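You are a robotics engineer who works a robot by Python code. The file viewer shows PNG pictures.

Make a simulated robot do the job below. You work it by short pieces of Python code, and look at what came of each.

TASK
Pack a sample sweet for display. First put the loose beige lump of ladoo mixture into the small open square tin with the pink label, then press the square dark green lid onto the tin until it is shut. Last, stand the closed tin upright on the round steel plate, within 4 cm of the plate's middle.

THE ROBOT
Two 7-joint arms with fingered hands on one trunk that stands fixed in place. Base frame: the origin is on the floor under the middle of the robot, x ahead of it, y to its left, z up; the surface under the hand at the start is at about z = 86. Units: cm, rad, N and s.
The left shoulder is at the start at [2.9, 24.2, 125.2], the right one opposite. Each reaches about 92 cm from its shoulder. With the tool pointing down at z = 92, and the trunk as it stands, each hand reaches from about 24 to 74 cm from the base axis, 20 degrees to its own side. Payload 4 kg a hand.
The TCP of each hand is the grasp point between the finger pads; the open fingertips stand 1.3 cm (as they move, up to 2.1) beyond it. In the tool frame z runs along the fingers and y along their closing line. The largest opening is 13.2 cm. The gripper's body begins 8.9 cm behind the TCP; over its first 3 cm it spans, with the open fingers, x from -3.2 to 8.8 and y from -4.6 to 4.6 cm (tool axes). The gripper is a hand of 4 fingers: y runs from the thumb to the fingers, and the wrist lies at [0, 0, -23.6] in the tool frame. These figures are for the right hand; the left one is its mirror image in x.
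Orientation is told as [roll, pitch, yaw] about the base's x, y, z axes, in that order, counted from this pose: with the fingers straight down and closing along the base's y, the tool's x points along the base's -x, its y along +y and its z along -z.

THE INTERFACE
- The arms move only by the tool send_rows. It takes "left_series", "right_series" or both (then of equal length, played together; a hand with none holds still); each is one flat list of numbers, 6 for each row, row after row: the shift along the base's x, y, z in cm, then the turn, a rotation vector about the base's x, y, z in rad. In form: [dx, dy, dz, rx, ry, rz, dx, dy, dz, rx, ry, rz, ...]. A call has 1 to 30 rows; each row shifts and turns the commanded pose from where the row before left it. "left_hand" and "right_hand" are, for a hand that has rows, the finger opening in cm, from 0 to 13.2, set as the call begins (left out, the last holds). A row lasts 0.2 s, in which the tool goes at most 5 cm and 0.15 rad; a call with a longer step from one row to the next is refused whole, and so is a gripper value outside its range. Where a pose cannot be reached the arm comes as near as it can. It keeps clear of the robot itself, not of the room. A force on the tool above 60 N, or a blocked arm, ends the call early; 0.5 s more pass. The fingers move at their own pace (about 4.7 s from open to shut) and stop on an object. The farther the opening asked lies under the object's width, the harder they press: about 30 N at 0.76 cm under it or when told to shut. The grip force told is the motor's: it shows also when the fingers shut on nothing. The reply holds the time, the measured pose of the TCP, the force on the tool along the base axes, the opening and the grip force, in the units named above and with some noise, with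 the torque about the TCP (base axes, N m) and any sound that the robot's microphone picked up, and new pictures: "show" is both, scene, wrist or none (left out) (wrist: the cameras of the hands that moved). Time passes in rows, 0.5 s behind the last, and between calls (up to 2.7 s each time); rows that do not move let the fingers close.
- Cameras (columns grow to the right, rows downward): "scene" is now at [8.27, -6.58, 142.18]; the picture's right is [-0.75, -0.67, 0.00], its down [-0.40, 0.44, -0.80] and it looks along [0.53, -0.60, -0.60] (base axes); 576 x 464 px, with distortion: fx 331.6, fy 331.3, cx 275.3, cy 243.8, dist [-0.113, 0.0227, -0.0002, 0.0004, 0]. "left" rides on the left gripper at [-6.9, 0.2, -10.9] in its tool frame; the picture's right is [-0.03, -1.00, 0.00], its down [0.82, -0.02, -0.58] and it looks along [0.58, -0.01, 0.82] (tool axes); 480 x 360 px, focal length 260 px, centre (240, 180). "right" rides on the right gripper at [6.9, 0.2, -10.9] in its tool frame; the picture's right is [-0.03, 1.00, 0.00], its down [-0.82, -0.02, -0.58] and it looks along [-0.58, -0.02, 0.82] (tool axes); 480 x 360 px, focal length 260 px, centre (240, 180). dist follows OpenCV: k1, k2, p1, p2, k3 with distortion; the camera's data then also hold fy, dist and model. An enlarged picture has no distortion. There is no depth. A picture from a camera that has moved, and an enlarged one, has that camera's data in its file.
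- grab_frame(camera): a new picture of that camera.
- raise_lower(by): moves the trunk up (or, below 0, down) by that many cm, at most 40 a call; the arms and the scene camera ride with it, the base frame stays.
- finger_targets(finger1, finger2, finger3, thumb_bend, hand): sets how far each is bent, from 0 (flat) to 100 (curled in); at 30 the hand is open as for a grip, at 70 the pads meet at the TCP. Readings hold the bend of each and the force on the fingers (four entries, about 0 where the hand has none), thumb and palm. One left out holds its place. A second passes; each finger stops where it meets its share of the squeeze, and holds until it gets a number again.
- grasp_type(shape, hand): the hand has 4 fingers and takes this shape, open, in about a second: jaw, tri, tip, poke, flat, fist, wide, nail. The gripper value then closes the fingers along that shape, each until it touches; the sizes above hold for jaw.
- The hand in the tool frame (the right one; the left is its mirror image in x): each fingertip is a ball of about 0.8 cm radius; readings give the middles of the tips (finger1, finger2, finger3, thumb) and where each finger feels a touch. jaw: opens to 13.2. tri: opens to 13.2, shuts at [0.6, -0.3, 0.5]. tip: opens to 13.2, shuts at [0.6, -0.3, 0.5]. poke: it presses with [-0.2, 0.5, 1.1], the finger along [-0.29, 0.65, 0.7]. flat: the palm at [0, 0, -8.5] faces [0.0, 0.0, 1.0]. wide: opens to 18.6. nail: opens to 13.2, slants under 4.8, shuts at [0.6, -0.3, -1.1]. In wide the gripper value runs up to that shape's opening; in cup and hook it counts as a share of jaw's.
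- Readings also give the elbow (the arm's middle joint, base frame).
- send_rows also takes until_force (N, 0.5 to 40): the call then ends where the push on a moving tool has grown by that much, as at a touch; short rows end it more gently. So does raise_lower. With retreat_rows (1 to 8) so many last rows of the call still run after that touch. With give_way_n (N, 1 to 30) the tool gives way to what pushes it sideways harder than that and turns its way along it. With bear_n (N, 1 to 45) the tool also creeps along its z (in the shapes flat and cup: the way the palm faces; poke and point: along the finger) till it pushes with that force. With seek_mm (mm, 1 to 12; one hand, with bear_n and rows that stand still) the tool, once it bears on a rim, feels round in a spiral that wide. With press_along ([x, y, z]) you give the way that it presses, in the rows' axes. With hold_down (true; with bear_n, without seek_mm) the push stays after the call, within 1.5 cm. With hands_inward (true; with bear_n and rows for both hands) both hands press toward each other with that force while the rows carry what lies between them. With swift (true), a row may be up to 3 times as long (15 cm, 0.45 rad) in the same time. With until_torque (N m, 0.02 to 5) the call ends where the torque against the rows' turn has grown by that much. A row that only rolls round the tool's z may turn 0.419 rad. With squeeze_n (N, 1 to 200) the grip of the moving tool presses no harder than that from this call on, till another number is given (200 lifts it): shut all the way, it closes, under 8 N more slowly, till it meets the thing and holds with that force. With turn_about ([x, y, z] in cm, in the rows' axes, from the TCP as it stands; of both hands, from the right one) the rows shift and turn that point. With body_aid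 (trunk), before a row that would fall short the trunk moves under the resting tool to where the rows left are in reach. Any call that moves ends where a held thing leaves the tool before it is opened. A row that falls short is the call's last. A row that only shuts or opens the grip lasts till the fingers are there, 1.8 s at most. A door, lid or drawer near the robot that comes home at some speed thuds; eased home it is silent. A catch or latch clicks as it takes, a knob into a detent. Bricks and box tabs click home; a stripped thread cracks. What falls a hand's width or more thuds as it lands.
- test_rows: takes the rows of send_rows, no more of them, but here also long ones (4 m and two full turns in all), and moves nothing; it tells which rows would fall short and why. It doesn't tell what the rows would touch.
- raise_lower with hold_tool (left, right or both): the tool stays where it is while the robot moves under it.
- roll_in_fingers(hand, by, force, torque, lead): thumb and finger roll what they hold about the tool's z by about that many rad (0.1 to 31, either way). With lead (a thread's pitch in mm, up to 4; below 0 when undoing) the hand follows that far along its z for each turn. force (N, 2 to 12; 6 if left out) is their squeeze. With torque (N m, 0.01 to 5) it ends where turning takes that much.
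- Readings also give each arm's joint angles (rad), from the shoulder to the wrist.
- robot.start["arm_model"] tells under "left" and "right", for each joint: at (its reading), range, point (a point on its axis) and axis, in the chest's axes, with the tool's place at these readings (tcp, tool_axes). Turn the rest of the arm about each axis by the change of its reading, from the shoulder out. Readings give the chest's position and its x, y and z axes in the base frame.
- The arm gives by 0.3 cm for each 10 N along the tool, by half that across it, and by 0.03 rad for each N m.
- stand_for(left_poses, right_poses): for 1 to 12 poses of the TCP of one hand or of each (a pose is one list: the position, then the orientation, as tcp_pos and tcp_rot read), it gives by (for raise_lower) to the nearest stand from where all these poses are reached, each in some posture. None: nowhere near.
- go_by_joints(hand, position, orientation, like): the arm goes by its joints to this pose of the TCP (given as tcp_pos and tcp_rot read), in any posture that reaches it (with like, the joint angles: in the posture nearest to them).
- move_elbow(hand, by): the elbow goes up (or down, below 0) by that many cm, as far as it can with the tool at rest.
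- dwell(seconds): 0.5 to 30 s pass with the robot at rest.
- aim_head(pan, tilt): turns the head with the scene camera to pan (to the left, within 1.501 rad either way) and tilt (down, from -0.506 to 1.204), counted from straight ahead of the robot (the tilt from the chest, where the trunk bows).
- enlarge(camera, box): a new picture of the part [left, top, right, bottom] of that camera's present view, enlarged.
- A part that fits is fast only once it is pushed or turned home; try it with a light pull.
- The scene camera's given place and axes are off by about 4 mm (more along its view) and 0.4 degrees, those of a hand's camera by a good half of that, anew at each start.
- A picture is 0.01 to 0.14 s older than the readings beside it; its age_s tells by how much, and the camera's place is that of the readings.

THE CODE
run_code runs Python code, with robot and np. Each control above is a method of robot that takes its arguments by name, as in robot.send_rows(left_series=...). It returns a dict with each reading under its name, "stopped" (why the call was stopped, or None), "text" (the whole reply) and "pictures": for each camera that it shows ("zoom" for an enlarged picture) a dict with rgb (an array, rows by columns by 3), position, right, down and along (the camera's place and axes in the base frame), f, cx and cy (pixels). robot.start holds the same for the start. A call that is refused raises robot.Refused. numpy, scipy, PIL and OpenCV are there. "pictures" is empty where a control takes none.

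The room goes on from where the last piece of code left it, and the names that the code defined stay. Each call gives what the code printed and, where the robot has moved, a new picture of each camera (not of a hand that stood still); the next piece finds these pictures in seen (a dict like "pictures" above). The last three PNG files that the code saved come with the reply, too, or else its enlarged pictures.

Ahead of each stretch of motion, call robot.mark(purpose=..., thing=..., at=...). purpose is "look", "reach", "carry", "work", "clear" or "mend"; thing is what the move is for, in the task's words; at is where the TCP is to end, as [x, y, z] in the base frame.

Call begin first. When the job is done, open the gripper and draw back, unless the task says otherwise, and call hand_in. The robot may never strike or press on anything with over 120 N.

Request:
begin()

```text
The code runs in /workdir/runs/start0.
clock: 0.0
left_tcp_pos: [46.36, -9.12, 126.44]
left_tcp_rot: [0.0, -0.001, 0.002]
left_force: [0.8, 0.8, -0.4]
left_wrist_torque: [0.03, 0.0, 0.01]
left_grip_width: 13.17
left_grip_force: 0.0
left_shape: jaw
left_bend: [30.0, 30.0, 30.0, 30.0]
left_finger forces: [0.0, 0.0, 0.0, 0.0, 0.1, 0.1]
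left_fingertips: [[-1.84, 7.42, 0.47], [1.84, 7.39, 0.54], [1.79, -7.45, 0.43], [-1.77, -7.39, 0.53]]
left_joint angles: [2.136, -0.024, -1.58, 1.175, -1.068, 1.747, -0.326]
left_elbow: [33.49, 20.36, 143.09]
right_tcp_pos: [43.17, -48.74, 123.66]
right_tcp_rot: [-0.001, -0.001, 0.0]
right_force: [0.9, 0.5, -0.5]
right_wrist_torque: [-0.01, 0.03, -0.02]
right_grip_width: 13.2
right_grip_force: 0.0
right_shape: jaw
right_bend: [30.0, 30.0, 30.0, 30.0]
right_finger forces: [0.0, 0.0, 0.0, 0.0, 0.1, 0.0]
right_fingertips: [[1.81, 7.43, 0.48], [-1.78, 7.43, 0.48], [-1.82, -7.41, 0.49], [1.8, -7.38, 0.47]]
right_joint angles: [-0.152, 2.293, 0.161, 1.587, -0.862, 1.492, 1.691]
right_elbow: [10.33, -50.13, 147.83]
trunk travel left (down, up): [-47.9, 27.7]
chest position: [0.94, 0.02, 125.16]
chest axes: [[0.9993, 0.0003, -0.0361], [-0.0003, 1.0, 0.0001], [0.0361, -0.0001, 0.9993]]
head pan, tilt: [-0.841, 0.639]
at 0 s; pictures: scene, right, left
```

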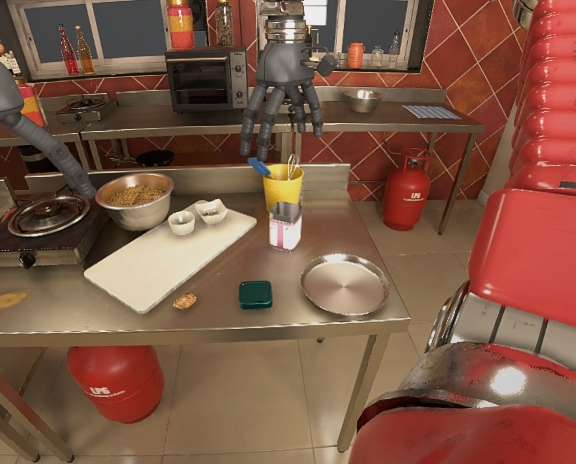

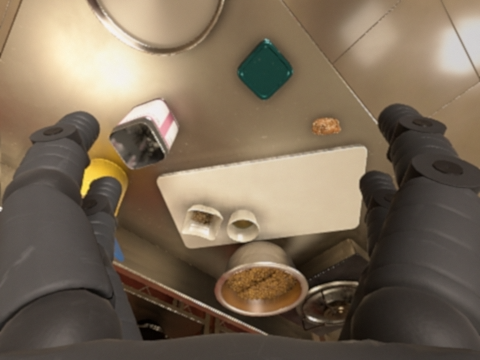

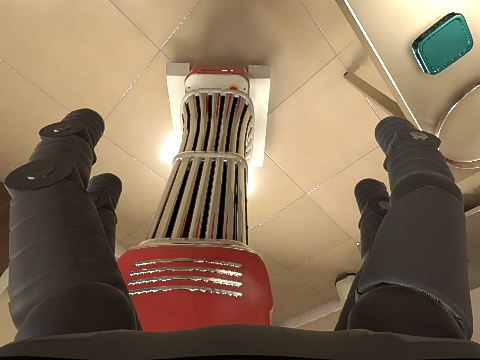

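```python
import numpy as np, cv2
from PIL import Image
S=robot.start
print(S.keys())
for k,p in S['pictures'].items():
    print(k,{a:(b if a!='rgb' else b.shape) for a,b in p.items()})
print(S['arm_model'])
def save(p,n): Image.fromarray(p['rgb']).save(n)
Z={}
for n,box in dict(tin=[245,185,325,265],lid=[215,255,295,335],lump=[155,270,215,330]).items():
    r=robot.enlarge(camera='scene',box=box); p=r['pictures']['zoom']; Z[n]=p
    save(p,f'z_{n}.png'); print(n,{a:(b if a!='rgb' else b.shape) for a,b in p.items()})
```

```text
dict_keys(['stopped', 'text', 'clock', 'left_tcp_pos', 'left_tcp_rot', 'left_force', 'left_wrist_torque', 'left_grip_width', 'left_grip_force', 'left_shape', 'left_bend', 'left_finger forces', 'left_fingertips', 'left_joint angles', 'left_elbow', 'right_tcp_pos', 'right_tcp_rot', 'right_force', 'right_wrist_torque', 'right_grip_width', 'right_grip_force', 'right_shape', 'right_bend', 'right_finger forces', 'right_fingertips', 'right_joint angles', 'right_elbow', 'trunk travel left (down, up)', 'chest position', 'chest axes', 'head pan, tilt', 'pictures', 'arm_model'])
scene {'position': array([  8.27,  -6.58, 142.18]), 'right': array([-7.458e-01, -6.661e-01,  5.000e-04]), 'down': array([-0.3977,  0.4446, -0.8026]), 'along': array([ 0.5344, -0.5988, -0.5965]), 'f': 331.6, 'cx': 275.3, 'cy': 243.8, 'fy': 331.3, 'dist': array([-0.113 ,  0.0227, -0.0002,  0.0004,  0.    ]), 'model': 'radial', 'age_s': 0.037, 'rgb': (464, 576, 3)}
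right {'position': array([ 36.35, -48.54, 134.55]), 'right': array([2.610e-02, 9.997e-01, 2.000e-04]), 'down': array([ 0.8161, -0.0214,  0.5775]), 'along': array([ 0.5773, -0.0149, -0.8164]), 'f': 259.7, 'cx': 240.0, 'cy': 180.0, 'age_s': 0.051, 'rgb': (360, 480, 3)}
left {'position': array([ 53.16,  -8.75, 137.3 ]), 'right': array([ 2.850e-02, -9.996e-01,  1.000e-04]), 'down': array([-0.8164, -0.0233,  0.5769]), 'along': array([-0.5767, -0.0165, -0.8168]), 'f': 259.7, 'cx': 240.0, 'cy': 180.0, 'age_s': 0.032, 'rgb': (360, 480, 3)}
{'left': {'at': [2.13628, -0.02478, -1.58022, 1.17443, -1.06849, 1.74725, -0.32725], 'range': [[-1.15192, 2.96706], [-0.40143, 2.56563], [-2.56563, 2.56563], [0.03491, 2.51327], [-2.86234, 2.86234], [-2.00713, 2.00713], [-3.00197, 3.00197]], 'point': [[1.9, 17.05, 0.15], [1.9, 24.25, 0.15], [10.85, 23.98, 5.84], [31.68, 20.29, 19.05], [37.35, 11.68, 22.56], [44.25, -9.0, 26.72], [44.45, -9.01, 21.22]], 'axis': [[0.0, -1.0, 0.0001], [-0.5365, 0.0001, 0.8439], [-0.8436, 0.0247, -0.5364], [0.5367, 0.0093, -0.8437], [-0.311, 0.9317, -0.1875], [0.9459, 0.3227, 0.0347], [-0.0368, 0.0004, 0.9993]], 'slides': [False, False, False, False, False, False, False], 'tcp': [45.12, -9.01, 3.1], 'tool_axes': [[-0.9993, -0.0014, -0.0368], [-0.0014, 1.0, -0.0005], [0.0368, -0.0004, -0.9993]]}, 'right': {'at': [-0.15272, 2.29336, 0.16109, 1.58738, -0.86289, 1.49313, 1.69087], 'range': [[-1.15192, 2.96706], [-0.40143, 2.56563], [-2.56563, 2.56563], [0.03491, 2.51327], [-2.86234, 2.86234], [-2.00713, 2.00713], [-3.00197, 3.00197]], 'point': [[1.9, -17.03, 0.15], [1.9, -24.23, 0.15], [2.96, -32.19, 7.08], [8.5, -50.43, 23.17], [19.23, -51.5, 24.76], [41.24, -48.87, 23.84], [41.45, -48.87, 18.34]], 'axis': [[0.0, -1.0, 0.0001], [-0.9885, 0.0, 0.1513], [0.1001, -0.7501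, 0.6538], [-0.0464, 0.6528, 0.7561], [0.9921, 0.1184, -0.0413], [-0.1187, 0.9929, -0.0046], [0.0367, -0.0002, -0.9993]], 'slides': [False, False, False, False, False, False, False], 'tcp': [42.11, -48.87, 0.22], 'tool_axes': [[-0.9993, 0.001, -0.0367], [0.001, 1.0, -0.0002], [0.0367, -0.0002, -0.9993]]}}
tin {'position': array([  8.27,  -6.58, 142.18]), 'right': array([-7.458e-01, -6.661e-01,  5.000e-04]), 'down': array([-0.3977,  0.4446, -0.8026]), 'along': array([ 0.5344, -0.5988, -0.5965]), 'f': 1897.1, 'cx': 232.0, 'cy': 338.8, 'age_s': 0.037, 'rgb': (461, 576, 3)}
lid {'position': array([  8.27,  -6.58, 142.18]), 'right': array([-7.458e-01, -6.661e-01,  5.000e-04]), 'down': array([-0.3977,  0.4446, -0.8026]), 'along': array([ 0.5344, -0.5988, -0.5965]), 'f': 1881.1, 'cx': 404.9, 'cy': -63.9, 'age_s': 0.037, 'rgb': (461, 576, 3)}
lump {'position': array([  8.27,  -6.58, 142.18]), 'right': array([-7.458e-01, -6.661e-01,  5.000e-04]), 'down': array([-0.3977,  0.4446, -0.8026]), 'along': array([ 0.5344, -0.5988, -0.5965]), 'f': 2469.5, 'cx': 972.2, 'cy': -196.7, 'age_s': 0.037, 'rgb': (461, 576, 3)}
at 0 s; pictures: z_tin.png, z_lid.png, z_lump.png
```

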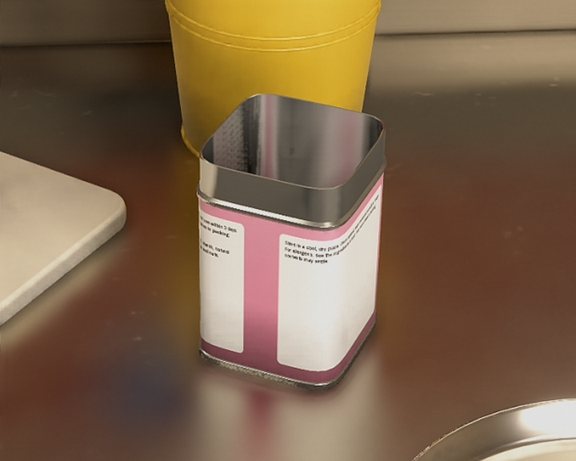

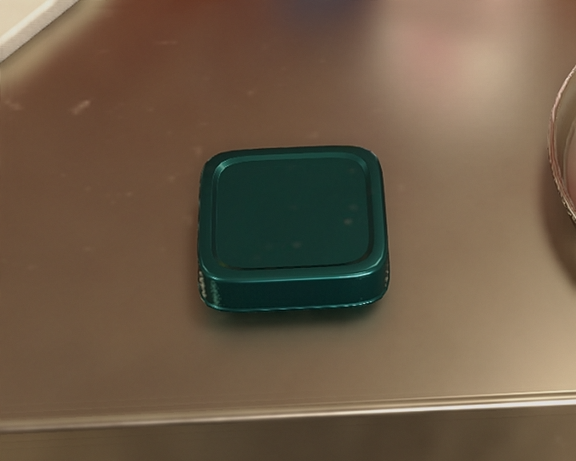

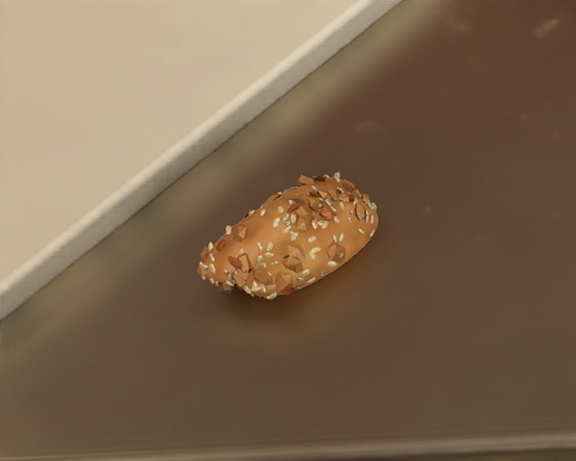

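```python
ZR={}
for n,box in dict(tin=[95,85,195,185],lid=[220,25,310,115],lump=[295,95,355,155]).items():
    r=robot.enlarge(camera='right',box=box); p=r['pictures']['zoom']; ZR[n]=p
    save(p,f'r_{n}.png'); print(n,{a:(b if a!='rgb' else b.shape) for a,b in p.items()})
```

```text
tin {'position': array([ 36.35, -48.54, 134.55]), 'right': array([2.610e-02, 9.997e-01, 2.000e-04]), 'down': array([ 0.8161, -0.0214,  0.5775]), 'along': array([ 0.5773, -0.0149, -0.8164]), 'f': 934.9, 'cx': 582.0, 'cy': 342.0, 'age_s': 0.051, 'rgb': (360, 480, 3)}
lid {'position': array([ 36.35, -48.54, 134.55]), 'right': array([2.610e-02, 9.997e-01, 2.000e-04]), 'down': array([ 0.8161, -0.0214,  0.5775]), 'along': array([ 0.5773, -0.0149, -0.8164]), 'f': 1038.8, 'cx': 140.0, 'cy': 620.0, 'age_s': 0.051, 'rgb': (360, 480, 3)}
lump {'position': array([ 36.35, -48.54, 134.55]), 'right': array([2.610e-02, 9.997e-01, 2.000e-04]), 'down': array([ 0.8161, -0.0214,  0.5775]), 'along': array([ 0.5773, -0.0149, -0.8164]), 'f': 1558.2, 'cx': -270.0, 'cy': 510.0, 'age_s': 0.051, 'rgb': (360, 480, 3)}
at 0 s; pictures: r_tin.png, r_lid.png, r_lump.png
```

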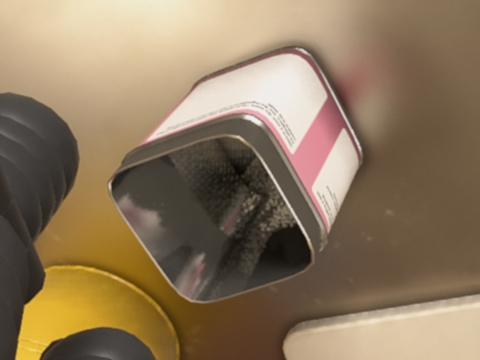

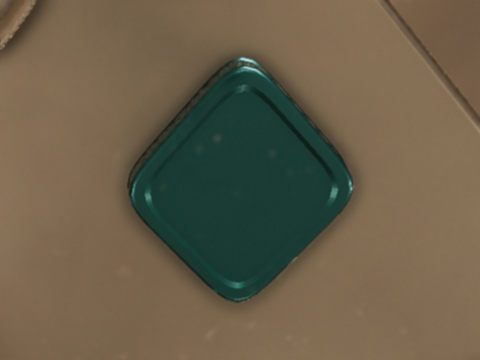

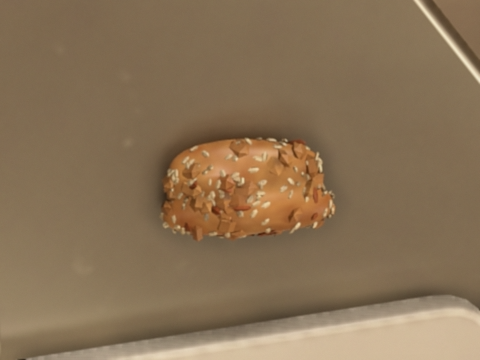

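```python
def ray(p,u,v):
    if 'dist' in p:
        K=np.array([[p['f'],0,p['cx']],[0,p['fy'],p['cy']],[0,0,1]])
        x,y=cv2.undistortPoints(np.array([[[u,v]]],float),K,np.array(p['dist']))[0,0]
    else:
        x=(u-p['cx'])/p['f']; y=(v-p['cy'])/p['f']
    d=np.array(p['along'])+x*np.array(p['right'])+y*np.array(p['down'])
    return np.array(p['position'],float),d/np.linalg.norm(d)
def onz(p,u,v,z):
    o,d=ray(p,u,v); return o+d*(z-o[2])/d[2]
def proj(p,X):
    X=np.atleast_2d(X)-np.array(p['position'])
    z=X@p['along']; x=X@p['right']/z; y=X@p['down']/z
    if 'dist' in p:
        k1,k2,p1,p2,k3=p['dist']; r2=x*x+y*y; c=1+k1*r2+k2*r2*r2
        x,y=x*c+2*p1*x*y+p2*(r2+2*x*x), y*c+p1*(r2+2*y*y)+2*p2*x*y
    return np.stack([p['cx']+p['f']*x,p['cy']+p.get('fy',p['f'])*y],1)
def tri(*obs):
    A=np.zeros((3,3));b=np.zeros(3);R=[]
    for p,u,v in obs:
        o,d=ray(p,u,v);M=np.eye(3)-np.outer(d,d);A+=M;b+=M@o;R.append((M,o))
    X=np.linalg.solve(A,b)
    return X.round(2),[round(float(np.linalg.norm(M@(X-o))),2) for M,o in R]
np.set_printoptions(precision=3,suppress=True)
print('lump',tri((Z['lump'],290,236),(ZR['lump'],246,188)))
print('lid spots',tri((Z['lid'],348,222),(ZR['lid'],217,138)),tri((Z['lid'],297,245),(ZR['lid'],272,154)),tri((Z['lid'],352,207),(ZR['lid'],199,149)))
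print('lid c',tri((Z['lid'],292,211),(ZR['lid'],240,186)))
print('tin c',tri((Z['tin'],293,140),(ZR['tin'],211,219)))
for z in (85,86):
  print('plate',[onz(S['pictures']['scene'],u,v,z+1.5) for u,v in [(301,283),(390,288),(340,254),(351,317)]])
r=robot.enlarge(camera='scene',box=[290,240,400,330]); Z['plate']=r['pictures']['zoom']; save(Z['plate'],'z_plate.png')
r=robot.enlarge(camera='right',box=[70,0,240,100]); ZR['plate']=r['pictures']['zoom']; save(ZR['plate'],'r_plate.png')
r=robot.enlarge(camera='left',box=[400,0,480,90]); ZL={'lid':r['pictures']['zoom']}; save(ZL['lid'],'l_lid.png')
```

```text
lump (array([ 58.04, -31.94,  86.89]), [0.45, 0.45])
lid spots (array([ 45.34, -45.33,  87.94]), [0.43, 0.43]) (array([ 45.99, -43.04,  87.94]), [0.4, 0.4]) (array([ 45.76, -46.06,  87.96]), [0.46, 0.46])
lid c (array([ 47.32, -44.28,  87.97]), [0.52, 0.52])
tin c (array([ 56.17, -65.38,  97.15]), [0.62, 0.62])
plate [array([ 42.831, -54.706,  86.5  ]), array([ 25.529, -67.583,  86.5  ]), array([ 41.968, -70.715,  86.5  ]), array([ 27.889, -53.464,  86.5  ])]
plate [array([ 42.21 , -53.842,  87.5  ]), array([ 25.219, -66.487,  87.5  ]), array([ 41.363, -69.564,  87.5  ]), array([ 27.536, -52.621,  87.5  ])]
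at 0 s; pictures: z_plate.png, r_plate.png, l_lid.png
```

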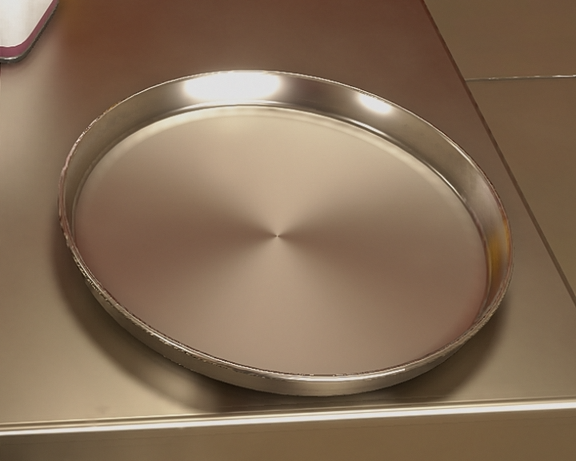

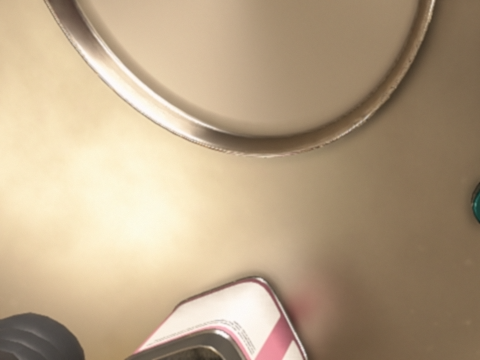

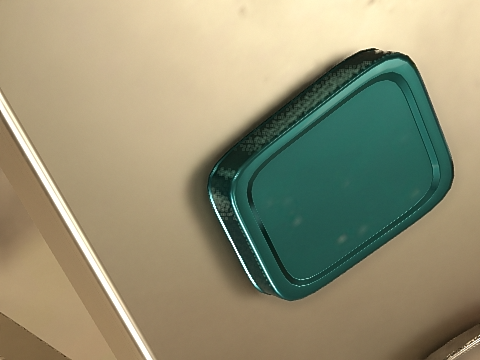

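```python
print('spots L/R',tri((ZL['lid'],342,239),(ZR['lid'],217,138)),tri((ZL['lid'],297,220),(ZR['lid'],272,154)),tri((ZL['lid'],362,229),(ZR['lid'],199,149)))
print('spots L/S',tri((ZL['lid'],342,239),(Z['lid'],348,222)),tri((ZL['lid'],297,220),(Z['lid'],297,245)))
def rect(p,c,z,half=6,res=40,grid=True):
    n=int(2*half*res)
    j,i=np.meshgrid(np.arange(n),np.arange(n))
    # top view: x up, y left
    X=np.stack([c[0]+half-(i+.5)/res,c[1]+half-(j+.5)/res,np.full(i.shape,z,float)],-1).reshape(-1,3)
    uv=proj(p,X).reshape(n,n,2).astype(np.float32)
    im=cv2.remap(p['rgb'],uv[...,0],uv[...,1],cv2.INTER_CUBIC)
    if grid:
        for k in range(int(np.ceil(c[0]-half)),int(c[0]+half)+1):
            for l in range(int(np.ceil(c[1]-half)),int(np.floor(c[1]+half))+1):
                cv2.circle(im,(int((c[1]+half-l)*res),int((c[0]+half-k)*res)),1,(255,255,0),-1)
    return im
Image.fromarray(np.hstack([rect(q,(47,-44),88.0) for q in (Z['lid'],ZR['lid'],ZL['lid'])])).save('a.png')
Image.fromarray(np.hstack([rect(q,(56,-65),97.1) for q in (Z['tin'],ZR['tin'])])).save('b.png')
Image.fromarray(np.hstack([rect(q,(58,-32),87) for q in (Z['lump'],ZR['lump'])])).save('c.png')
```

```text
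spots L/R (array([ 45.06, -45.52,  87.3 ]), [0.03, 0.03]) (array([ 45.76, -43.18,  87.28]), [0.02, 0.02]) (array([ 45.48, -46.26,  87.22]), [0.03, 0.03])
spots L/S (array([ 45.25, -44.6 ,  88.63]), [0.06, 0.06]) (array([ 45.92, -42.38,  88.56]), [0.08, 0.08])
at 0 s; pictures: a.png, b.png, c.png
```

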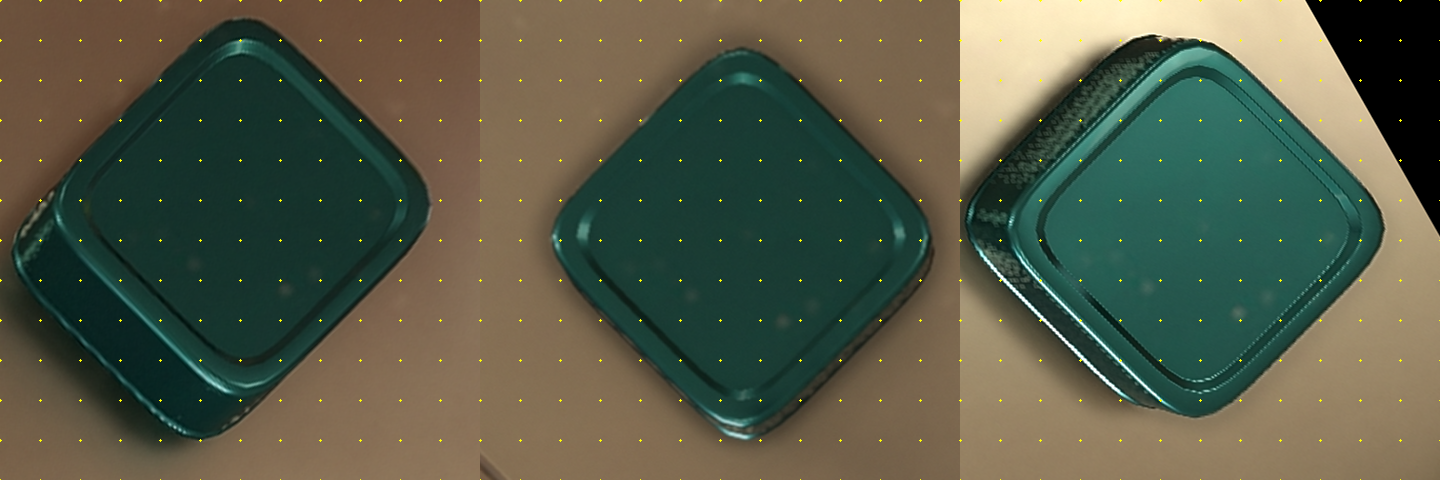

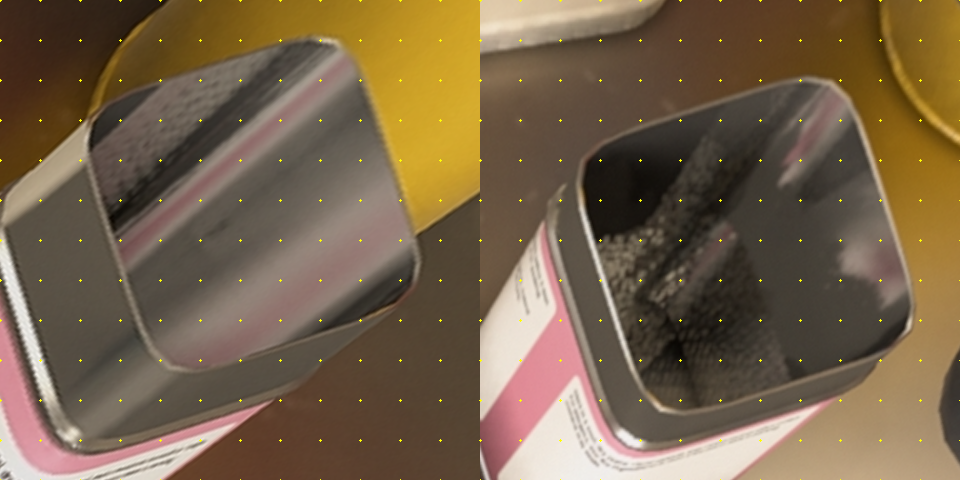

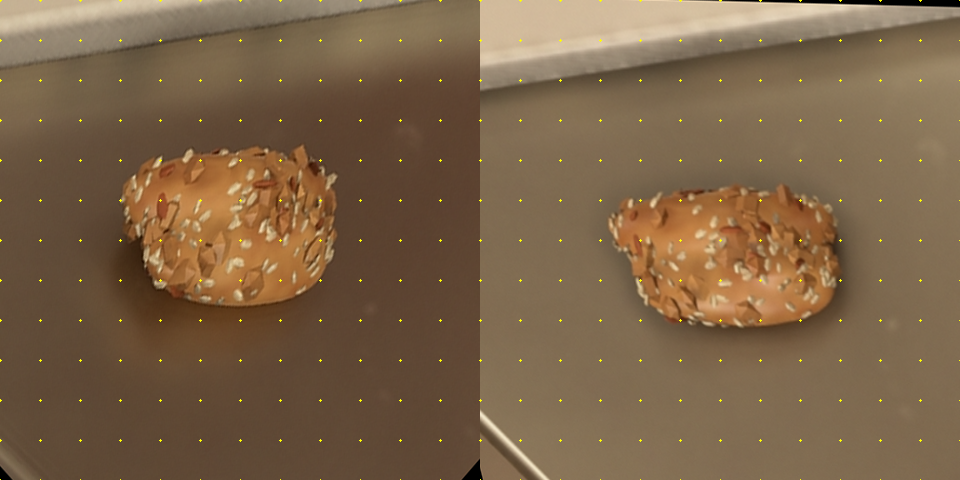

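```python
from scipy.spatial.transform import Rotation as Rot
d=np.deg2rad
print('plate c',onz(Z['plate'],277,236,86.0))
poses=[[57.7,-32.1,88,0,0,d(92)],[55.9,-65.7,97,0,0,d(62.5)],[55.9,-65.7,104,0,0,d(62.5)],[47.1,-44.5,88,0,0,d(45)],[55.9,-65.7,98,0,0,d(17.5)],[55.9,-65.7,94,0,0,d(17.5)],[35,-62,94,0,0,d(17.5)]]
print(robot.stand_for(right_poses=poses)['text'])
p0=np.array(S['right_tcp_pos'])
for P in poses:
    print(P, robot.test_rows(right_series=list(np.array(P[:3])-p0)+[0,0,P[5]])['text'])
```

```text
plate c [ 34.469 -60.97   86.   ]
by: None
[57.7, -32.1, 88, 0, 0, np.float64(1.6057029118347832)] right hand would fall short: row 1 (row 1: joint 1, 2 at its end (1 is at the shoulder); short by 2.7 cm and 0.105 rad; another posture of the arm reaches the last pose; with body_aid the robot looks for a place from which the rows are in reach)
right fingertips at the last pose, as now bent (base frame): [[50.3, -34.3, 87.6], [50.2, -30.7, 87.6], [65.0, -30.2, 87.6], [65.1, -33.8, 87.6]]
[55.9, -65.7, 97, 0, 0, np.float64(1.090830782496456)] right hand would fall short: row 1 (row 1: joint 1 at its end (1 is at the shoulder); short by 2.2 cm and 0.07 rad; another posture of the arm reaches the last pose; with body_aid the robot looks for a place from which the rows are in reach)
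right fingertips at the last pose, as now bent (base frame): [[48.4, -64.0, 96.6], [50.1, -60.8, 96.6], [63.2, -67.7, 96.6], [61.6, -70.9, 96.6]]
[55.9, -65.7, 104, 0, 0, np.float64(1.090830782496456)] every row is in reach
right fingertips at the last pose, as now bent (base frame): [[48.4, -64.0, 103.6], [50.1, -60.8, 103.6], [63.2, -67.7, 103.6], [61.6, -70.9, 103.6]]
[47.1, -44.5, 88, 0, 0, np.float64(0.7853981633974483)] every row is in reach
right fingertips at the last pose, as now bent (base frame): [[40.5, -40.7, 87.6], [43.1, -38.1, 87.6], [53.5, -48.6, 87.6], [51.0, -51.2, 87.6]]
[55.9, -65.7, 98, 0, 0, np.float64(0.30543261909900765)] right hand would fall short: row 1 (row 1: joint 1 at its end (1 is at the shoulder); short by 2.0 cm and 0.017 rad; another posture of the arm reaches the last pose; with body_aid the robot looks for a place from which the rows are in reach)
right fingertips at the last pose, as now bent (base frame): [[51.9, -59.3, 97.6], [55.3, -58.2, 97.6], [59.8, -72.4, 97.6], [56.3, -73.4, 97.6]]
[55.9, -65.7, 94, 0, 0, np.float64(0.30543261909900765)] right hand would fall short: row 1 (row 1: joint 1 at its end (1 is at the shoulder); short by 3.5 cm and 0.035 rad; another posture of the arm reaches the last pose; with body_aid the robot looks for a place from which the rows are in reach)
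right fingertips at the last pose, as now bent (base frame): [[51.9, -59.3, 93.6], [55.3, -58.2, 93.6], [59.8, -72.4, 93.6], [56.3, -73.4, 93.6]]
[35, -62, 94, 0, 0, np.float64(0.30543261909900765)] every row is in reach
right fingertips at the last pose, as now bent (base frame): [[31.0, -55.6, 93.6], [34.4, -54.5, 93.6], [38.9, -68.7, 93.6], [35.4, -69.7, 93.6]]
at 0 s; pictures: scene
```

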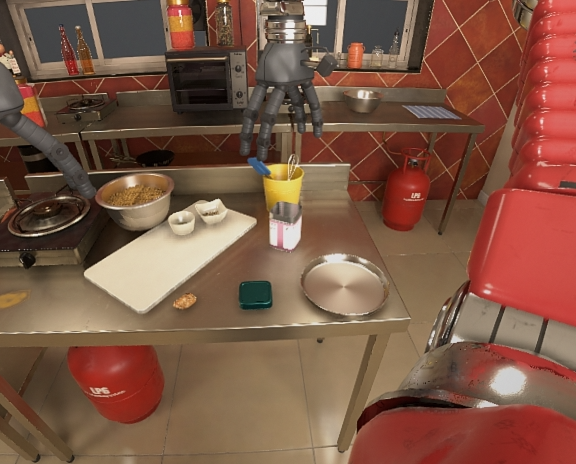

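```python
for P in poses:
    print(np.round(P,2), robot.stand_for(right_poses=[[float(a) for a in P]])['text'])
M=S['arm_model']['right']
CP=np.array(S['chest position']);CA=np.array(S['chest axes'])
def fk(q,CP=CP,CA=CA,full=False):
    R=np.eye(3);t=np.zeros(3);pts=[]
    for i in range(7):
        a=np.array(M['axis'][i]);a=a/np.linalg.norm(a);p=np.array(M['point'][i])
        pts.append(R@p+t)
        Ri=Rot.from_rotvec(a*(q[i]-M['at'][i])).as_matrix()
        t=t+R@(p-Ri@p);R=R@Ri
    pos=R@np.array(M['tcp'])+t; T=R@np.array(M['tool_axes']).T
    pos=CP+CA.T@pos;T=CA.T@T
    if full: return pos,T,[CP+CA.T@p for p in pts]
    return pos,T
q0=np.array(S['right_joint angles'])
pos,T,pts=fk(q0,full=True);print(pos,T,np.array(pts))
R0=np.diag([-1.,1,-1])
def Rtool(rpy): return Rot.from_euler('xyz',rpy).as_matrix()@R0
from scipy.optimize import least_squares
lo,hi=np.array(M['range']).T
def ik(P,q,CP=CP,CA=CA,w=0.02):
    Tt=Rtool(P[3:]);q=np.clip(q,lo+.031,hi-.031)
    def f(x):
        p,T=fk(x,CP,CA)
        return np.r_[p-P[:3],30*Rot.from_matrix(T@Tt.T).as_rotvec(),w*(x-q)]
    s=least_squares(f,q,bounds=(lo+.03,hi-.03));return s.x,np.linalg.norm(s.fun[:6])
for seed in (q0,np.array([1.0,0.7,1.2,0.8,-1,1.3,0.5])):
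  for P in poses:
    q,e=ik(np.array(P),seed);print(np.round(P,1),q,round(e,2),fk(q,full=True)[2][3])
```

```text
[ 57.7  -32.1   88.     0.     0.     1.61] by: -10.0
[ 55.9  -65.7   97.     0.     0.     1.09] by: None
[ 55.9  -65.7  104.     0.     0.     1.09] by: None
[ 47.1  -44.5   88.     0.     0.     0.79] by: 0.0
[ 55.9  -65.7   98.     0.     0.     0.31] by: None
[ 55.9  -65.7   94.     0.     0.     0.31] by: None
[ 35.   -62.    94.     0.     0.     0.31] by: 0.0
[ 43.071 -48.827 123.881] [[-1.     0.001  0.003]
 [ 0.001  1.     0.001]
 [-0.003  0.001 -1.   ]] [[  2.849 -17.009 125.24 ]
 [  2.851 -24.209 125.239]
 [  4.158 -32.172 132.123]
 [ 10.267 -50.419 147.998]
 [ 21.046 -51.49  149.209]
 [ 43.009 -48.862 147.516]
 [ 43.031 -48.854 142.012]]
[ 57.7 -32.1  88.    0.    0.    1.6] [-1.122  2.536  0.484  1.517 -1.051  0.76   0.475] 3.44 [ 31.311 -43.167 134.751]
[ 55.9 -65.7  97.    0.    0.    1.1] [-1.122  2.414 -0.     0.795 -0.304  1.073 -0.066] 1.96 [ 28.268 -47.729 133.027]
[ 55.9 -65.7 104.    0.    0.    1.1] [-1.122  2.444 -0.     0.597 -0.27   1.299 -0.102] 0.46 [ 28.909 -46.919 133.309]
[ 47.1 -44.5  88.    0.    0.    0.8] [-1.003  2.269  0.308  1.657 -1.174  0.754  1.175] 0.0 [ 24.546 -50.694 134.607]
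[ 55.9 -65.7  98.    0.    0.    0.3] [-1.122  2.418 -0.     0.767 -0.298  1.105  0.714] 1.68 [ 28.366 -47.609 133.07 ]
[ 55.9 -65.7  94.    0.    0.    0.3] [-1.122  2.399 -0.     0.875 -0.324  0.976  0.738] 2.94 [ 27.955 -48.107 132.89 ]
[ 35.  -62.   94.    0.    0.    0.3] [-0.171  1.928 -0.401  1.673 -1.214  0.953  1.216] 0.0 [  7.939 -57.761 135.649]
[ 57.7 -32.1  88.    0.    0.    1.6] [ 0.818  0.532 -0.543  1.346 -2.368  1.845  0.306] 0.0 [ 26.798 -40.755 104.924]
[ 55.9 -65.7  97.    0.    0.    1.1] [ 1.244  0.766 -0.37   0.484 -2.531  1.71  -0.04 ] 0.0 [ 28.426 -47.918 118.625]
[ 55.9 -65.7 104.    0.    0.    1.1] [ 1.368  0.782 -0.409  0.506 -2.551  1.827 -0.038] 0.0 [ 28.76  -48.235 121.854]
[ 47.1 -44.5  88.    0.    0.    0.8] [ 0.444  0.787 -0.196  1.657 -2.287  1.895  0.996] 0.0 [ 15.73  -48.831 103.152]
[ 55.9 -65.7  98.    0.    0.    0.3] [ 1.25   0.757 -0.309  0.495 -2.594  1.738  0.735] 0.0 [ 28.578 -47.802 118.802]
[ 55.9 -65.7  94.    0.    0.    0.3] [ 1.217  0.736 -0.302  0.425 -2.594  1.647  0.717] 0.0 [ 28.801 -47.247 117.771]
[ 35.  -62.   94.    0.    0.    0.3] [-0.049  1.044  0.426  1.673 -2.092  1.905  1.14 ] 0.0 [  4.249 -55.411 108.375]
at 0 s; pictures: scene
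```

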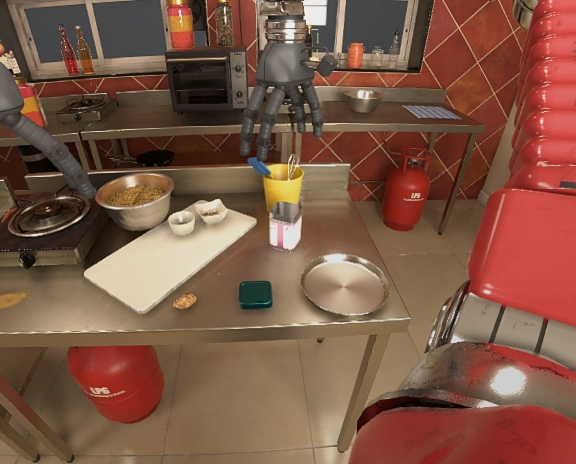

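```python
for q4 in (0.035,0.1,0.2,0.3,0.4,0.5,0.6,0.7,0.8):
    q=q0.copy();q[3]=q4;pts=fk(q,full=True)[2];print(q4,np.linalg.norm(pts[5]-pts[1]).round(2))
for dz in (-8,-10,-12,-14):
  print('dz',dz)
  for P in poses+[[55.9,-65.7,101,0,0,d(17.5)]]:
    q,e=ik(np.array(P),q0,CP+[0,0,dz]);print('  ',np.round(P,1),q,round(e,2))
for z in (102,104,106,108,110,112,114,116):
    print(z,robot.test_rows(right_series=list(np.array([55.9,-65.7,z])-p0)+[0,0,d(17.5)])['text'].split('\n')[0])
```

```text
0.035 68.1
0.1 68.22
0.2 68.28
0.3 68.16
0.4 67.87
0.5 67.41
0.6 66.79
0.7 66.0
0.8 65.04
dz -8
   [ 57.7 -32.1  88.    0.    0.    1.6] [-1.101  2.536  0.629  1.416 -1.033  1.01   0.443] 0.0
   [ 55.9 -65.7  97.    0.    0.    1.1] [-1.122  2.448 -0.     0.568 -0.267  1.33  -0.107] 0.33
   [ 55.9 -65.7 104.    0.    0.    1.1] [-1.122  2.474  0.003  0.362 -0.254  1.54  -0.136] 0.11
   [ 47.1 -44.5  88.    0.    0.    0.8] [-0.783  2.228  0.287  1.723 -1.145  0.923  1.16 ] 0.0
   [ 55.9 -65.7  98.    0.    0.    0.3] [-1.122  2.452 -0.     0.539 -0.264  1.361  0.674] 0.24
   [ 55.9 -65.7  94.    0.    0.    0.3] [-1.122  2.436 -0.001  0.655 -0.278  1.235  0.693] 0.78
   [ 35.  -62.   94.    0.    0.    0.3] [ 0.02   2.028 -0.46   1.697 -1.12   1.089  1.174] 0.0
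   [ 55.9 -65.7 101.    0.    0.    0.3] [-1.122  2.463  0.002  0.45  -0.259  1.452  0.661] 0.07
dz -10
   [ 57.7 -32.1  88.    0.    0.    1.6] [-1.058  2.536  0.621  1.424 -1.011  1.037  0.435] 0.0
   [ 55.9 -65.7  97.    0.    0.    1.1] [-1.122  2.456  0.     0.509 -0.262  1.392 -0.116] 0.16
   [ 55.9 -65.7 104.    0.    0.    1.1] [-1.122  2.482  0.001  0.303 -0.25   1.595 -0.144] 0.26
   [ 47.1 -44.5  88.    0.    0.    0.8] [-0.732  2.222  0.285  1.731 -1.132  0.966  1.153] 0.0
   [ 55.9 -65.7  98.    0.    0.    0.3] [-1.122  2.46   0.001  0.48  -0.26   1.422  0.665] 0.1
   [ 55.9 -65.7  94.    0.    0.    0.3] [-1.122  2.444 -0.     0.597 -0.27   1.298  0.683] 0.46
   [ 35.  -62.   94.    0.    0.    0.3] [ 0.058  2.046 -0.456  1.695 -1.103  1.132  1.166] 0.0
   [ 55.9 -65.7 101.    0.    0.    0.3] [-1.122  2.471  0.003  0.392 -0.256  1.511  0.653] 0.08
dz -12
   [ 57.7 -32.1  88.    0.    0.    1.6] [-1.018  2.536  0.616  1.429 -0.991  1.066  0.427] 0.0
   [ 55.9 -65.7  97.    0.    0.    1.1] [-1.122  2.463  0.003  0.451 -0.26   1.453 -0.124] 0.07
   [ 55.9 -65.7 104.    0.    0.    1.1] [-1.122  2.49  -0.001  0.245 -0.247  1.649 -0.152] 0.49
   [ 47.1 -44.5  88.    0.    0.    0.8] [-0.684  2.218  0.285  1.736 -1.117  1.01   1.145] 0.0
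   [ 55.9 -65.7  98.    0.    0.    0.3] [-1.122  2.467  0.004  0.421 -0.258  1.482  0.658] 0.06
   [ 55.9 -65.7  94.    0.    0.    0.3] [-1.122  2.452 -0.     0.539 -0.264  1.361  0.674] 0.24
   [ 35.  -62.   94.    0.    0.    0.3] [ 0.091  2.061 -0.447  1.689 -1.089  1.177  1.159] 0.0
   [ 55.9 -65.7 101.    0.    0.    0.3] [-1.122  2.478  0.001  0.333 -0.251  1.568  0.645] 0.17
dz -14
   [ 57.7 -32.1  88.    0.    0.    1.6] [-0.981  2.536  0.615  1.43  -0.972  1.098  0.419] 0.0
   [ 55.9 -65.7  97.    0.    0.    1.1] [-1.122  2.47   0.004  0.392 -0.257  1.511 -0.132] 0.07
   [ 55.9 -65.7 104.    0.    0.    1.1] [-1.122  2.498 -0.012  0.187 -0.235  1.7   -0.16 ] 0.82
   [ 47.1 -44.5  88.    0.    0.    0.8] [-0.639  2.216  0.286  1.737 -1.101  1.054  1.137] 0.0
   [ 55.9 -65.7  98.    0.    0.    0.3] [-1.122  2.475  0.002  0.362 -0.253  1.54   0.649] 0.11
   [ 55.9 -65.7  94.    0.    0.    0.3] [-1.122  2.46   0.001  0.48  -0.26   1.422  0.665] 0.1
   [ 35.  -62.   94.    0.    0.    0.3] [ 0.121  2.073 -0.432  1.68  -1.078  1.225  1.154] 0.0
   [ 55.9 -65.7 101.    0.    0.    0.3] [-1.122  2.486 -0.     0.274 -0.248  1.622  0.637] 0.37
102 right hand would fall short: row 1 (row 1: joint 1 at its end (1 is at the shoulder); short by 0.7 cm and 0.0 rad; another posture of the arm reaches the last pose; with body_aid the robot looks for a place from which the rows are in reach)
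104 every row is in reach
106 every row is in reach
108 every row is in reach
110 every row is in reach
112 every row is in reach
114 every row is in reach
116 right hand would fall short: row 1 (row 1: joint 1 at its end (1 is at the shoulder); short by 0.6 cm and 0.0 rad; the last pose is in reach with the trunk moved by 5.0 cm; with body_aid the robot looks for a place from which the rows are in reach)
at 0 s; pictures: scene
```

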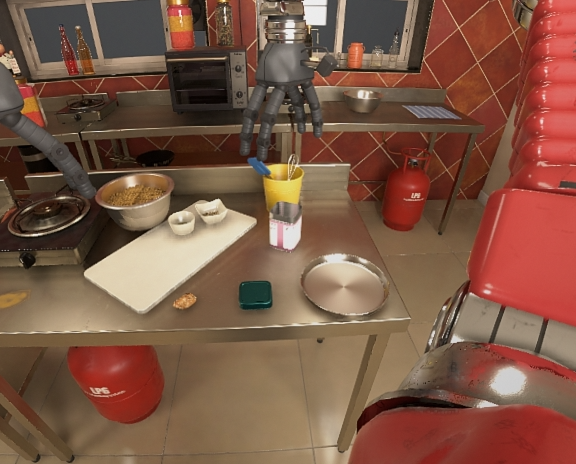

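```python
r=robot.enlarge(camera='scene',box=[225,145,335,255]); Z['pot']=r['pictures']['zoom']; save(Z['pot'],'z_pot.png')
r=robot.enlarge(camera='right',box=[20,90,220,280]); ZR['pot']=r['pictures']['zoom']; save(ZR['pot'],'r_pot.png')
r=robot.enlarge(camera='scene',box=[205,20,365,170]); Z['hand']=r['pictures']['zoom']; save(Z['hand'],'z_hand.png')
```

```text
at 0 s; pictures: z_pot.png, r_pot.png, z_hand.png
```

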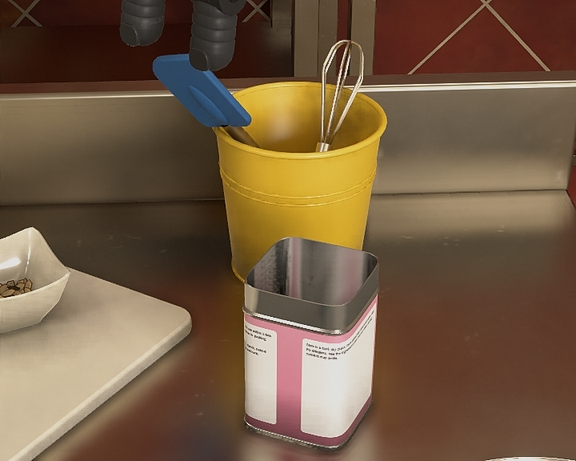

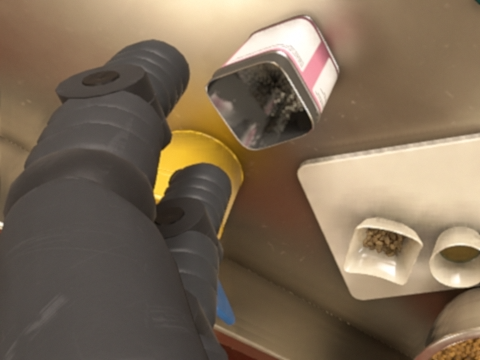

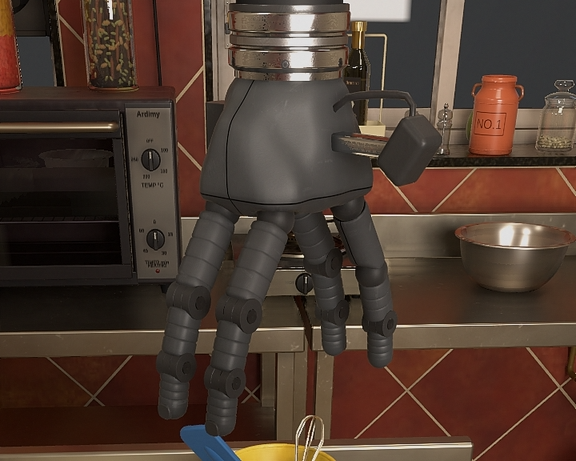

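```python
print('pot base R',[onz(ZR['pot'],u,v,85.8) for u,v in [(172,131),(200,135),(230,153),(243,176)]])
print('pot base S',[onz(Z['pot'],u,v,85.8) for u,v in [(232,268),(243,283)]])
for z in (98,100,102):
  print('pot rim S',z,[onz(Z['pot'],u,v,z) for u,v in [(212,118),(387,118),(300,157),(300,82)]])
# tin base corners
print('tin base near corner',tri((Z['tin'],326,388),(ZR['tin'],300,47)),tri((Z['tin'],201,354),(ZR['tin'],363,157)))
print('board corner',tri((Z['pot'],187,312),(ZR['pot'],300,167)))
Image.fromarray(np.hstack([rect(q,(58,-55),85.8,half=36,res=10,grid=False) for q in (S['pictures']['scene'],S['pictures']['right'])])).save('a.png')
# fingertips check of scene camera
T=Rtool(S['right_tcp_rot']);tips=p0+np.array(S['right_fingertips'])@T.T
print(proj(Z['hand'],tips))
```

```text
pot base R [array([ 64.418, -81.732,  85.8  ]), array([ 65.033, -78.692,  85.8  ]), array([ 67.589, -75.95 ,  85.8  ]), array([ 70.967, -75.334,  85.8  ])]
pot base S [array([ 74.083, -75.95 ,  85.8  ]), array([ 71.851, -74.831,  85.8  ])]
pot rim S 98 [array([ 76.218, -76.279,  98.   ]), array([ 66.29 , -85.166,  98.   ]), array([ 66.883, -75.699,  98.   ]), array([ 75.673, -85.917,  98.   ])]
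pot rim S 100 [array([ 73.142, -73.124, 100.   ]), array([ 63.664, -81.608, 100.   ]), array([ 64.23, -72.57, 100.  ]), array([ 72.622, -82.325, 100.   ])]
pot rim S 102 [array([ 70.066, -69.969, 102.   ]), array([ 61.037, -78.051, 102.   ]), array([ 61.577, -69.441, 102.   ]), array([ 69.57 , -78.734, 102.   ])]
tin base near corner (array([ 52.  , -63.24,  86.08]), [0.61, 0.61]) (array([ 58.13, -60.99,  86.23]), [0.56, 0.56])
board corner (array([ 69.5 , -67.19,  87.37]), [0.74, 0.74])
[[229.764 419.775]
 [182.518 403.218]
 [345.493 340.472]
 [391.035 352.371]]
at 0 s; pictures: a.png
```

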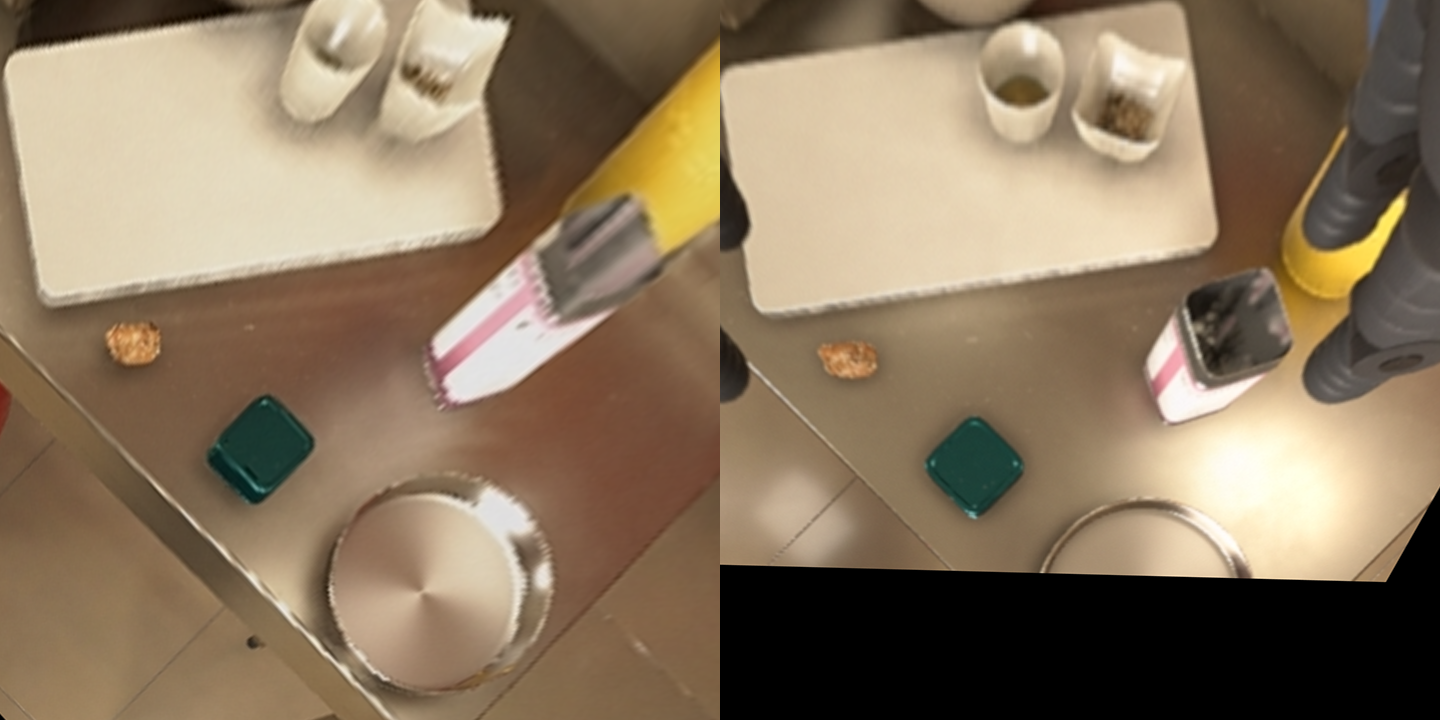

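```python
def rpy_of(R): return Rot.from_matrix(R).as_euler('xyz')
def lean(yaw,az,ang):
    # fingers lean outward toward azimuth az by ang (deg)
    ax=np.array([np.sin(d(az)),-np.cos(d(az)),0])
    return rpy_of(Rot.from_rotvec(ax*d(ang)).as_matrix()@Rot.from_euler('z',d(yaw)).as_matrix())
print(Rtool(lean(17.5,17.5,7))[:,2])
PP={'lump':np.r_[57.9,-30.4,88.3,0,0,d(92)],'drop':np.r_[56.9,-64.2,96,lean(62.5,-30,5)],'over':np.r_[56.9,-64.2,103,lean(62.5,-30,5)],
'lid':np.r_[47.1,-44.5,88.3,lean(45,45,7)],'on':np.r_[56,-65.8,97.5,lean(17.5,17.5,7)],'above':np.r_[56,-65.8,102,lean(17.5,17.5,7)],'body':np.r_[56,-65.8,94,lean(17.5,17.5,7)]}
for dz in (-10,-12,-14):
  print(dz)
  for n,P in PP.items():
    q,e=ik(P,q0,CP+[0,0,dz])
    rv=Rot.from_euler('xyz',P[3:]).as_rotvec()
    print('  ',n,q,round(e,2),robot.test_rows(right_series=list(P[:3]-p0-[0,0,dz])+list(rv))['text'].split('\n')[0][:130])
```

```text
[ 0.116  0.037 -0.993]
-10
   lump [-1.087  2.536  0.694  1.426 -1.059  1.073  0.487] 0.0 every row is in reach
   drop [-1.036  2.291  0.451  0.772 -0.825  1.269  0.131] 0.0 every row is in reach
   over [-0.955  2.335  0.442  0.681 -0.813  1.41   0.096] 0.0 every row is in reach
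   lid [-0.669  2.12   0.266  1.77  -1.148  0.91   1.113] 0.0 every row is in reach
   on [-1.028  2.269  0.413  0.682 -0.691  1.314  0.794] 0.0 every row is in reach
   above [-0.983  2.3    0.409  0.614 -0.688  1.41   0.779] 0.0 every row is in reach
   body [-1.084  2.256  0.423  0.707 -0.683  1.248  0.794] 0.0 every row is in reach
-12
   lump [-1.047  2.536  0.69   1.43  -1.037  1.101  0.479] 0.0 every row is in reach
   drop [-1.007  2.3    0.447  0.755 -0.824  1.307  0.125] 0.0 every row is in reach
   over [-0.945  2.354  0.442  0.635 -0.803  1.455  0.078] 0.0 every row is in reach
   lid [-0.617  2.116  0.265  1.774 -1.133  0.956  1.109] 0.0 every row is in reach
   on [-1.004  2.281  0.41   0.658 -0.691  1.355  0.79 ] 0.0 every row is in reach
   above [-0.974  2.319  0.411  0.565 -0.682  1.459  0.766] 0.0 every row is in reach
   body [-1.05   2.263  0.416  0.696 -0.688  1.285  0.795] 0.0 every row is in reach
-14
   lump [-1.01   2.536  0.689  1.431 -1.018  1.133  0.47 ] 0.0 every row is in reach
   drop [-0.982  2.312  0.444  0.732 -0.822  1.346  0.116] 0.0 every row is in reach
   over [-0.943  2.377  0.441  0.575 -0.79   1.504  0.055] 0.0 every row is in reach
   lid [-0.57   2.115  0.265  1.775 -1.117  1.002  1.104] 0.0 every row is in reach
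   on [-0.986  2.296  0.409  0.624 -0.689  1.399  0.782] 0.0 every row is in reach
   above [-0.977  2.342  0.414  0.499 -0.671  1.514  0.746] 0.0 every row is in reach
   body [-1.022  2.272  0.412  0.677 -0.691  1.324  0.793] 0.0 every row is in reach
at 0 s; pictures: scene
```

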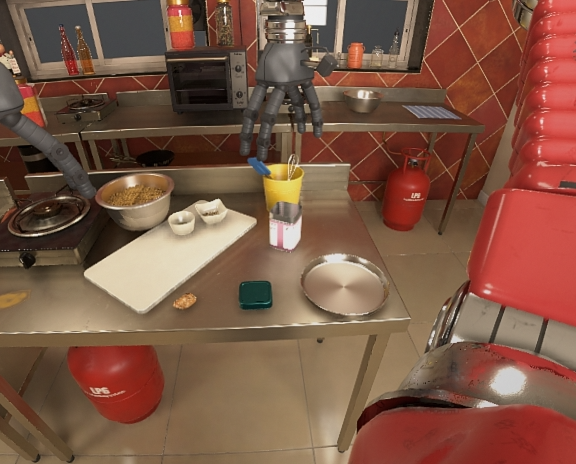

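```python
robot.mark(purpose='reach',thing='lump of ladoo mixture',at=[57.9,-30.4,88.3])
st=robot.raise_lower(by=-12)
print(st['text'])
def zoom_at(cam,X,half,name=None):
    p=robot.grab_frame(camera=cam)['pictures'][cam]
    u,v=proj(p,np.array(X,float))[0]; dist=(np.array(X)-p['position'])@p['along']; h=half*p['f']/dist
    H,W=p['rgb'].shape[:2]
    box=[int(max(0,u-h)),int(max(0,v-h)),int(min(W,u+h)),int(min(H,v+h))]
    q=robot.enlarge(camera=cam,box=box)['pictures']['zoom']
    if name: save(q,name)
    return q
ZR2={'tin':zoom_at('right',[56,-65.7,93],8,'a.png'),'lid':zoom_at('right',[47,-44.5,87.5],6,'b.png'),'lump':zoom_at('right',[58,-32,87],4,'c.png')}
```

```text
clock: 2.0
left_tcp_pos: [46.34, -9.07, 114.58]
left_tcp_rot: [0.0, -0.003, 0.002]
left_force: [0.5, 0.8, 1.1]
left_wrist_torque: [0.02, -0.03, 0.02]
left_grip_width: 13.17
left_grip_force: 0.1
left_shape: jaw
left_bend: [30.0, 30.0, 30.0, 30.0]
left_finger forces: [0.0, 0.0, 0.0, 0.0, 0.1, 0.0]
left_fingertips: [[-1.84, 7.42, 0.47], [1.84, 7.39, 0.54], [1.79, -7.45, 0.43], [-1.77, -7.39, 0.53]]
left_joint angles: [2.091, -0.017, -1.381, 1.243, -1.22, 1.861, -0.216]
left_elbow: [36.59, 20.55, 128.12]
right_tcp_pos: [43.14, -48.73, 111.88]
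right_tcp_rot: [-0.001, -0.003, 0.0]
right_force: [0.1, -0.4, -0.1]
right_wrist_torque: [0.03, 0.0, 0.04]
right_grip_width: 13.2
right_grip_force: 0.0
right_shape: jaw
right_bend: [30.0, 30.0, 30.0, 30.0]
right_finger forces: [0.0, 0.0, 0.1, 0.0, 0.1, 0.1]
right_fingertips: [[1.81, 7.43, 0.48], [-1.78, 7.43, 0.48], [-1.82, -7.41, 0.49], [1.8, -7.38, 0.47]]
right_joint angles: [-0.003, 2.424, -0.033, 1.644, -0.723, 1.386, 1.595]
right_elbow: [10.8, -47.3, 139.34]
trunk travel left (down, up): [-35.9, 39.7]
chest position: [2.6, -0.1, 113.17]
chest axes: [[0.9947, 0.0002, -0.103], [-0.0002, 1.0, 0.0], [0.103, 0.0, 0.9947]]
head pan, tilt: [-0.841, 0.639]
at 2 s; pictures: scene, right, left, a.png, b.png, c.png
```

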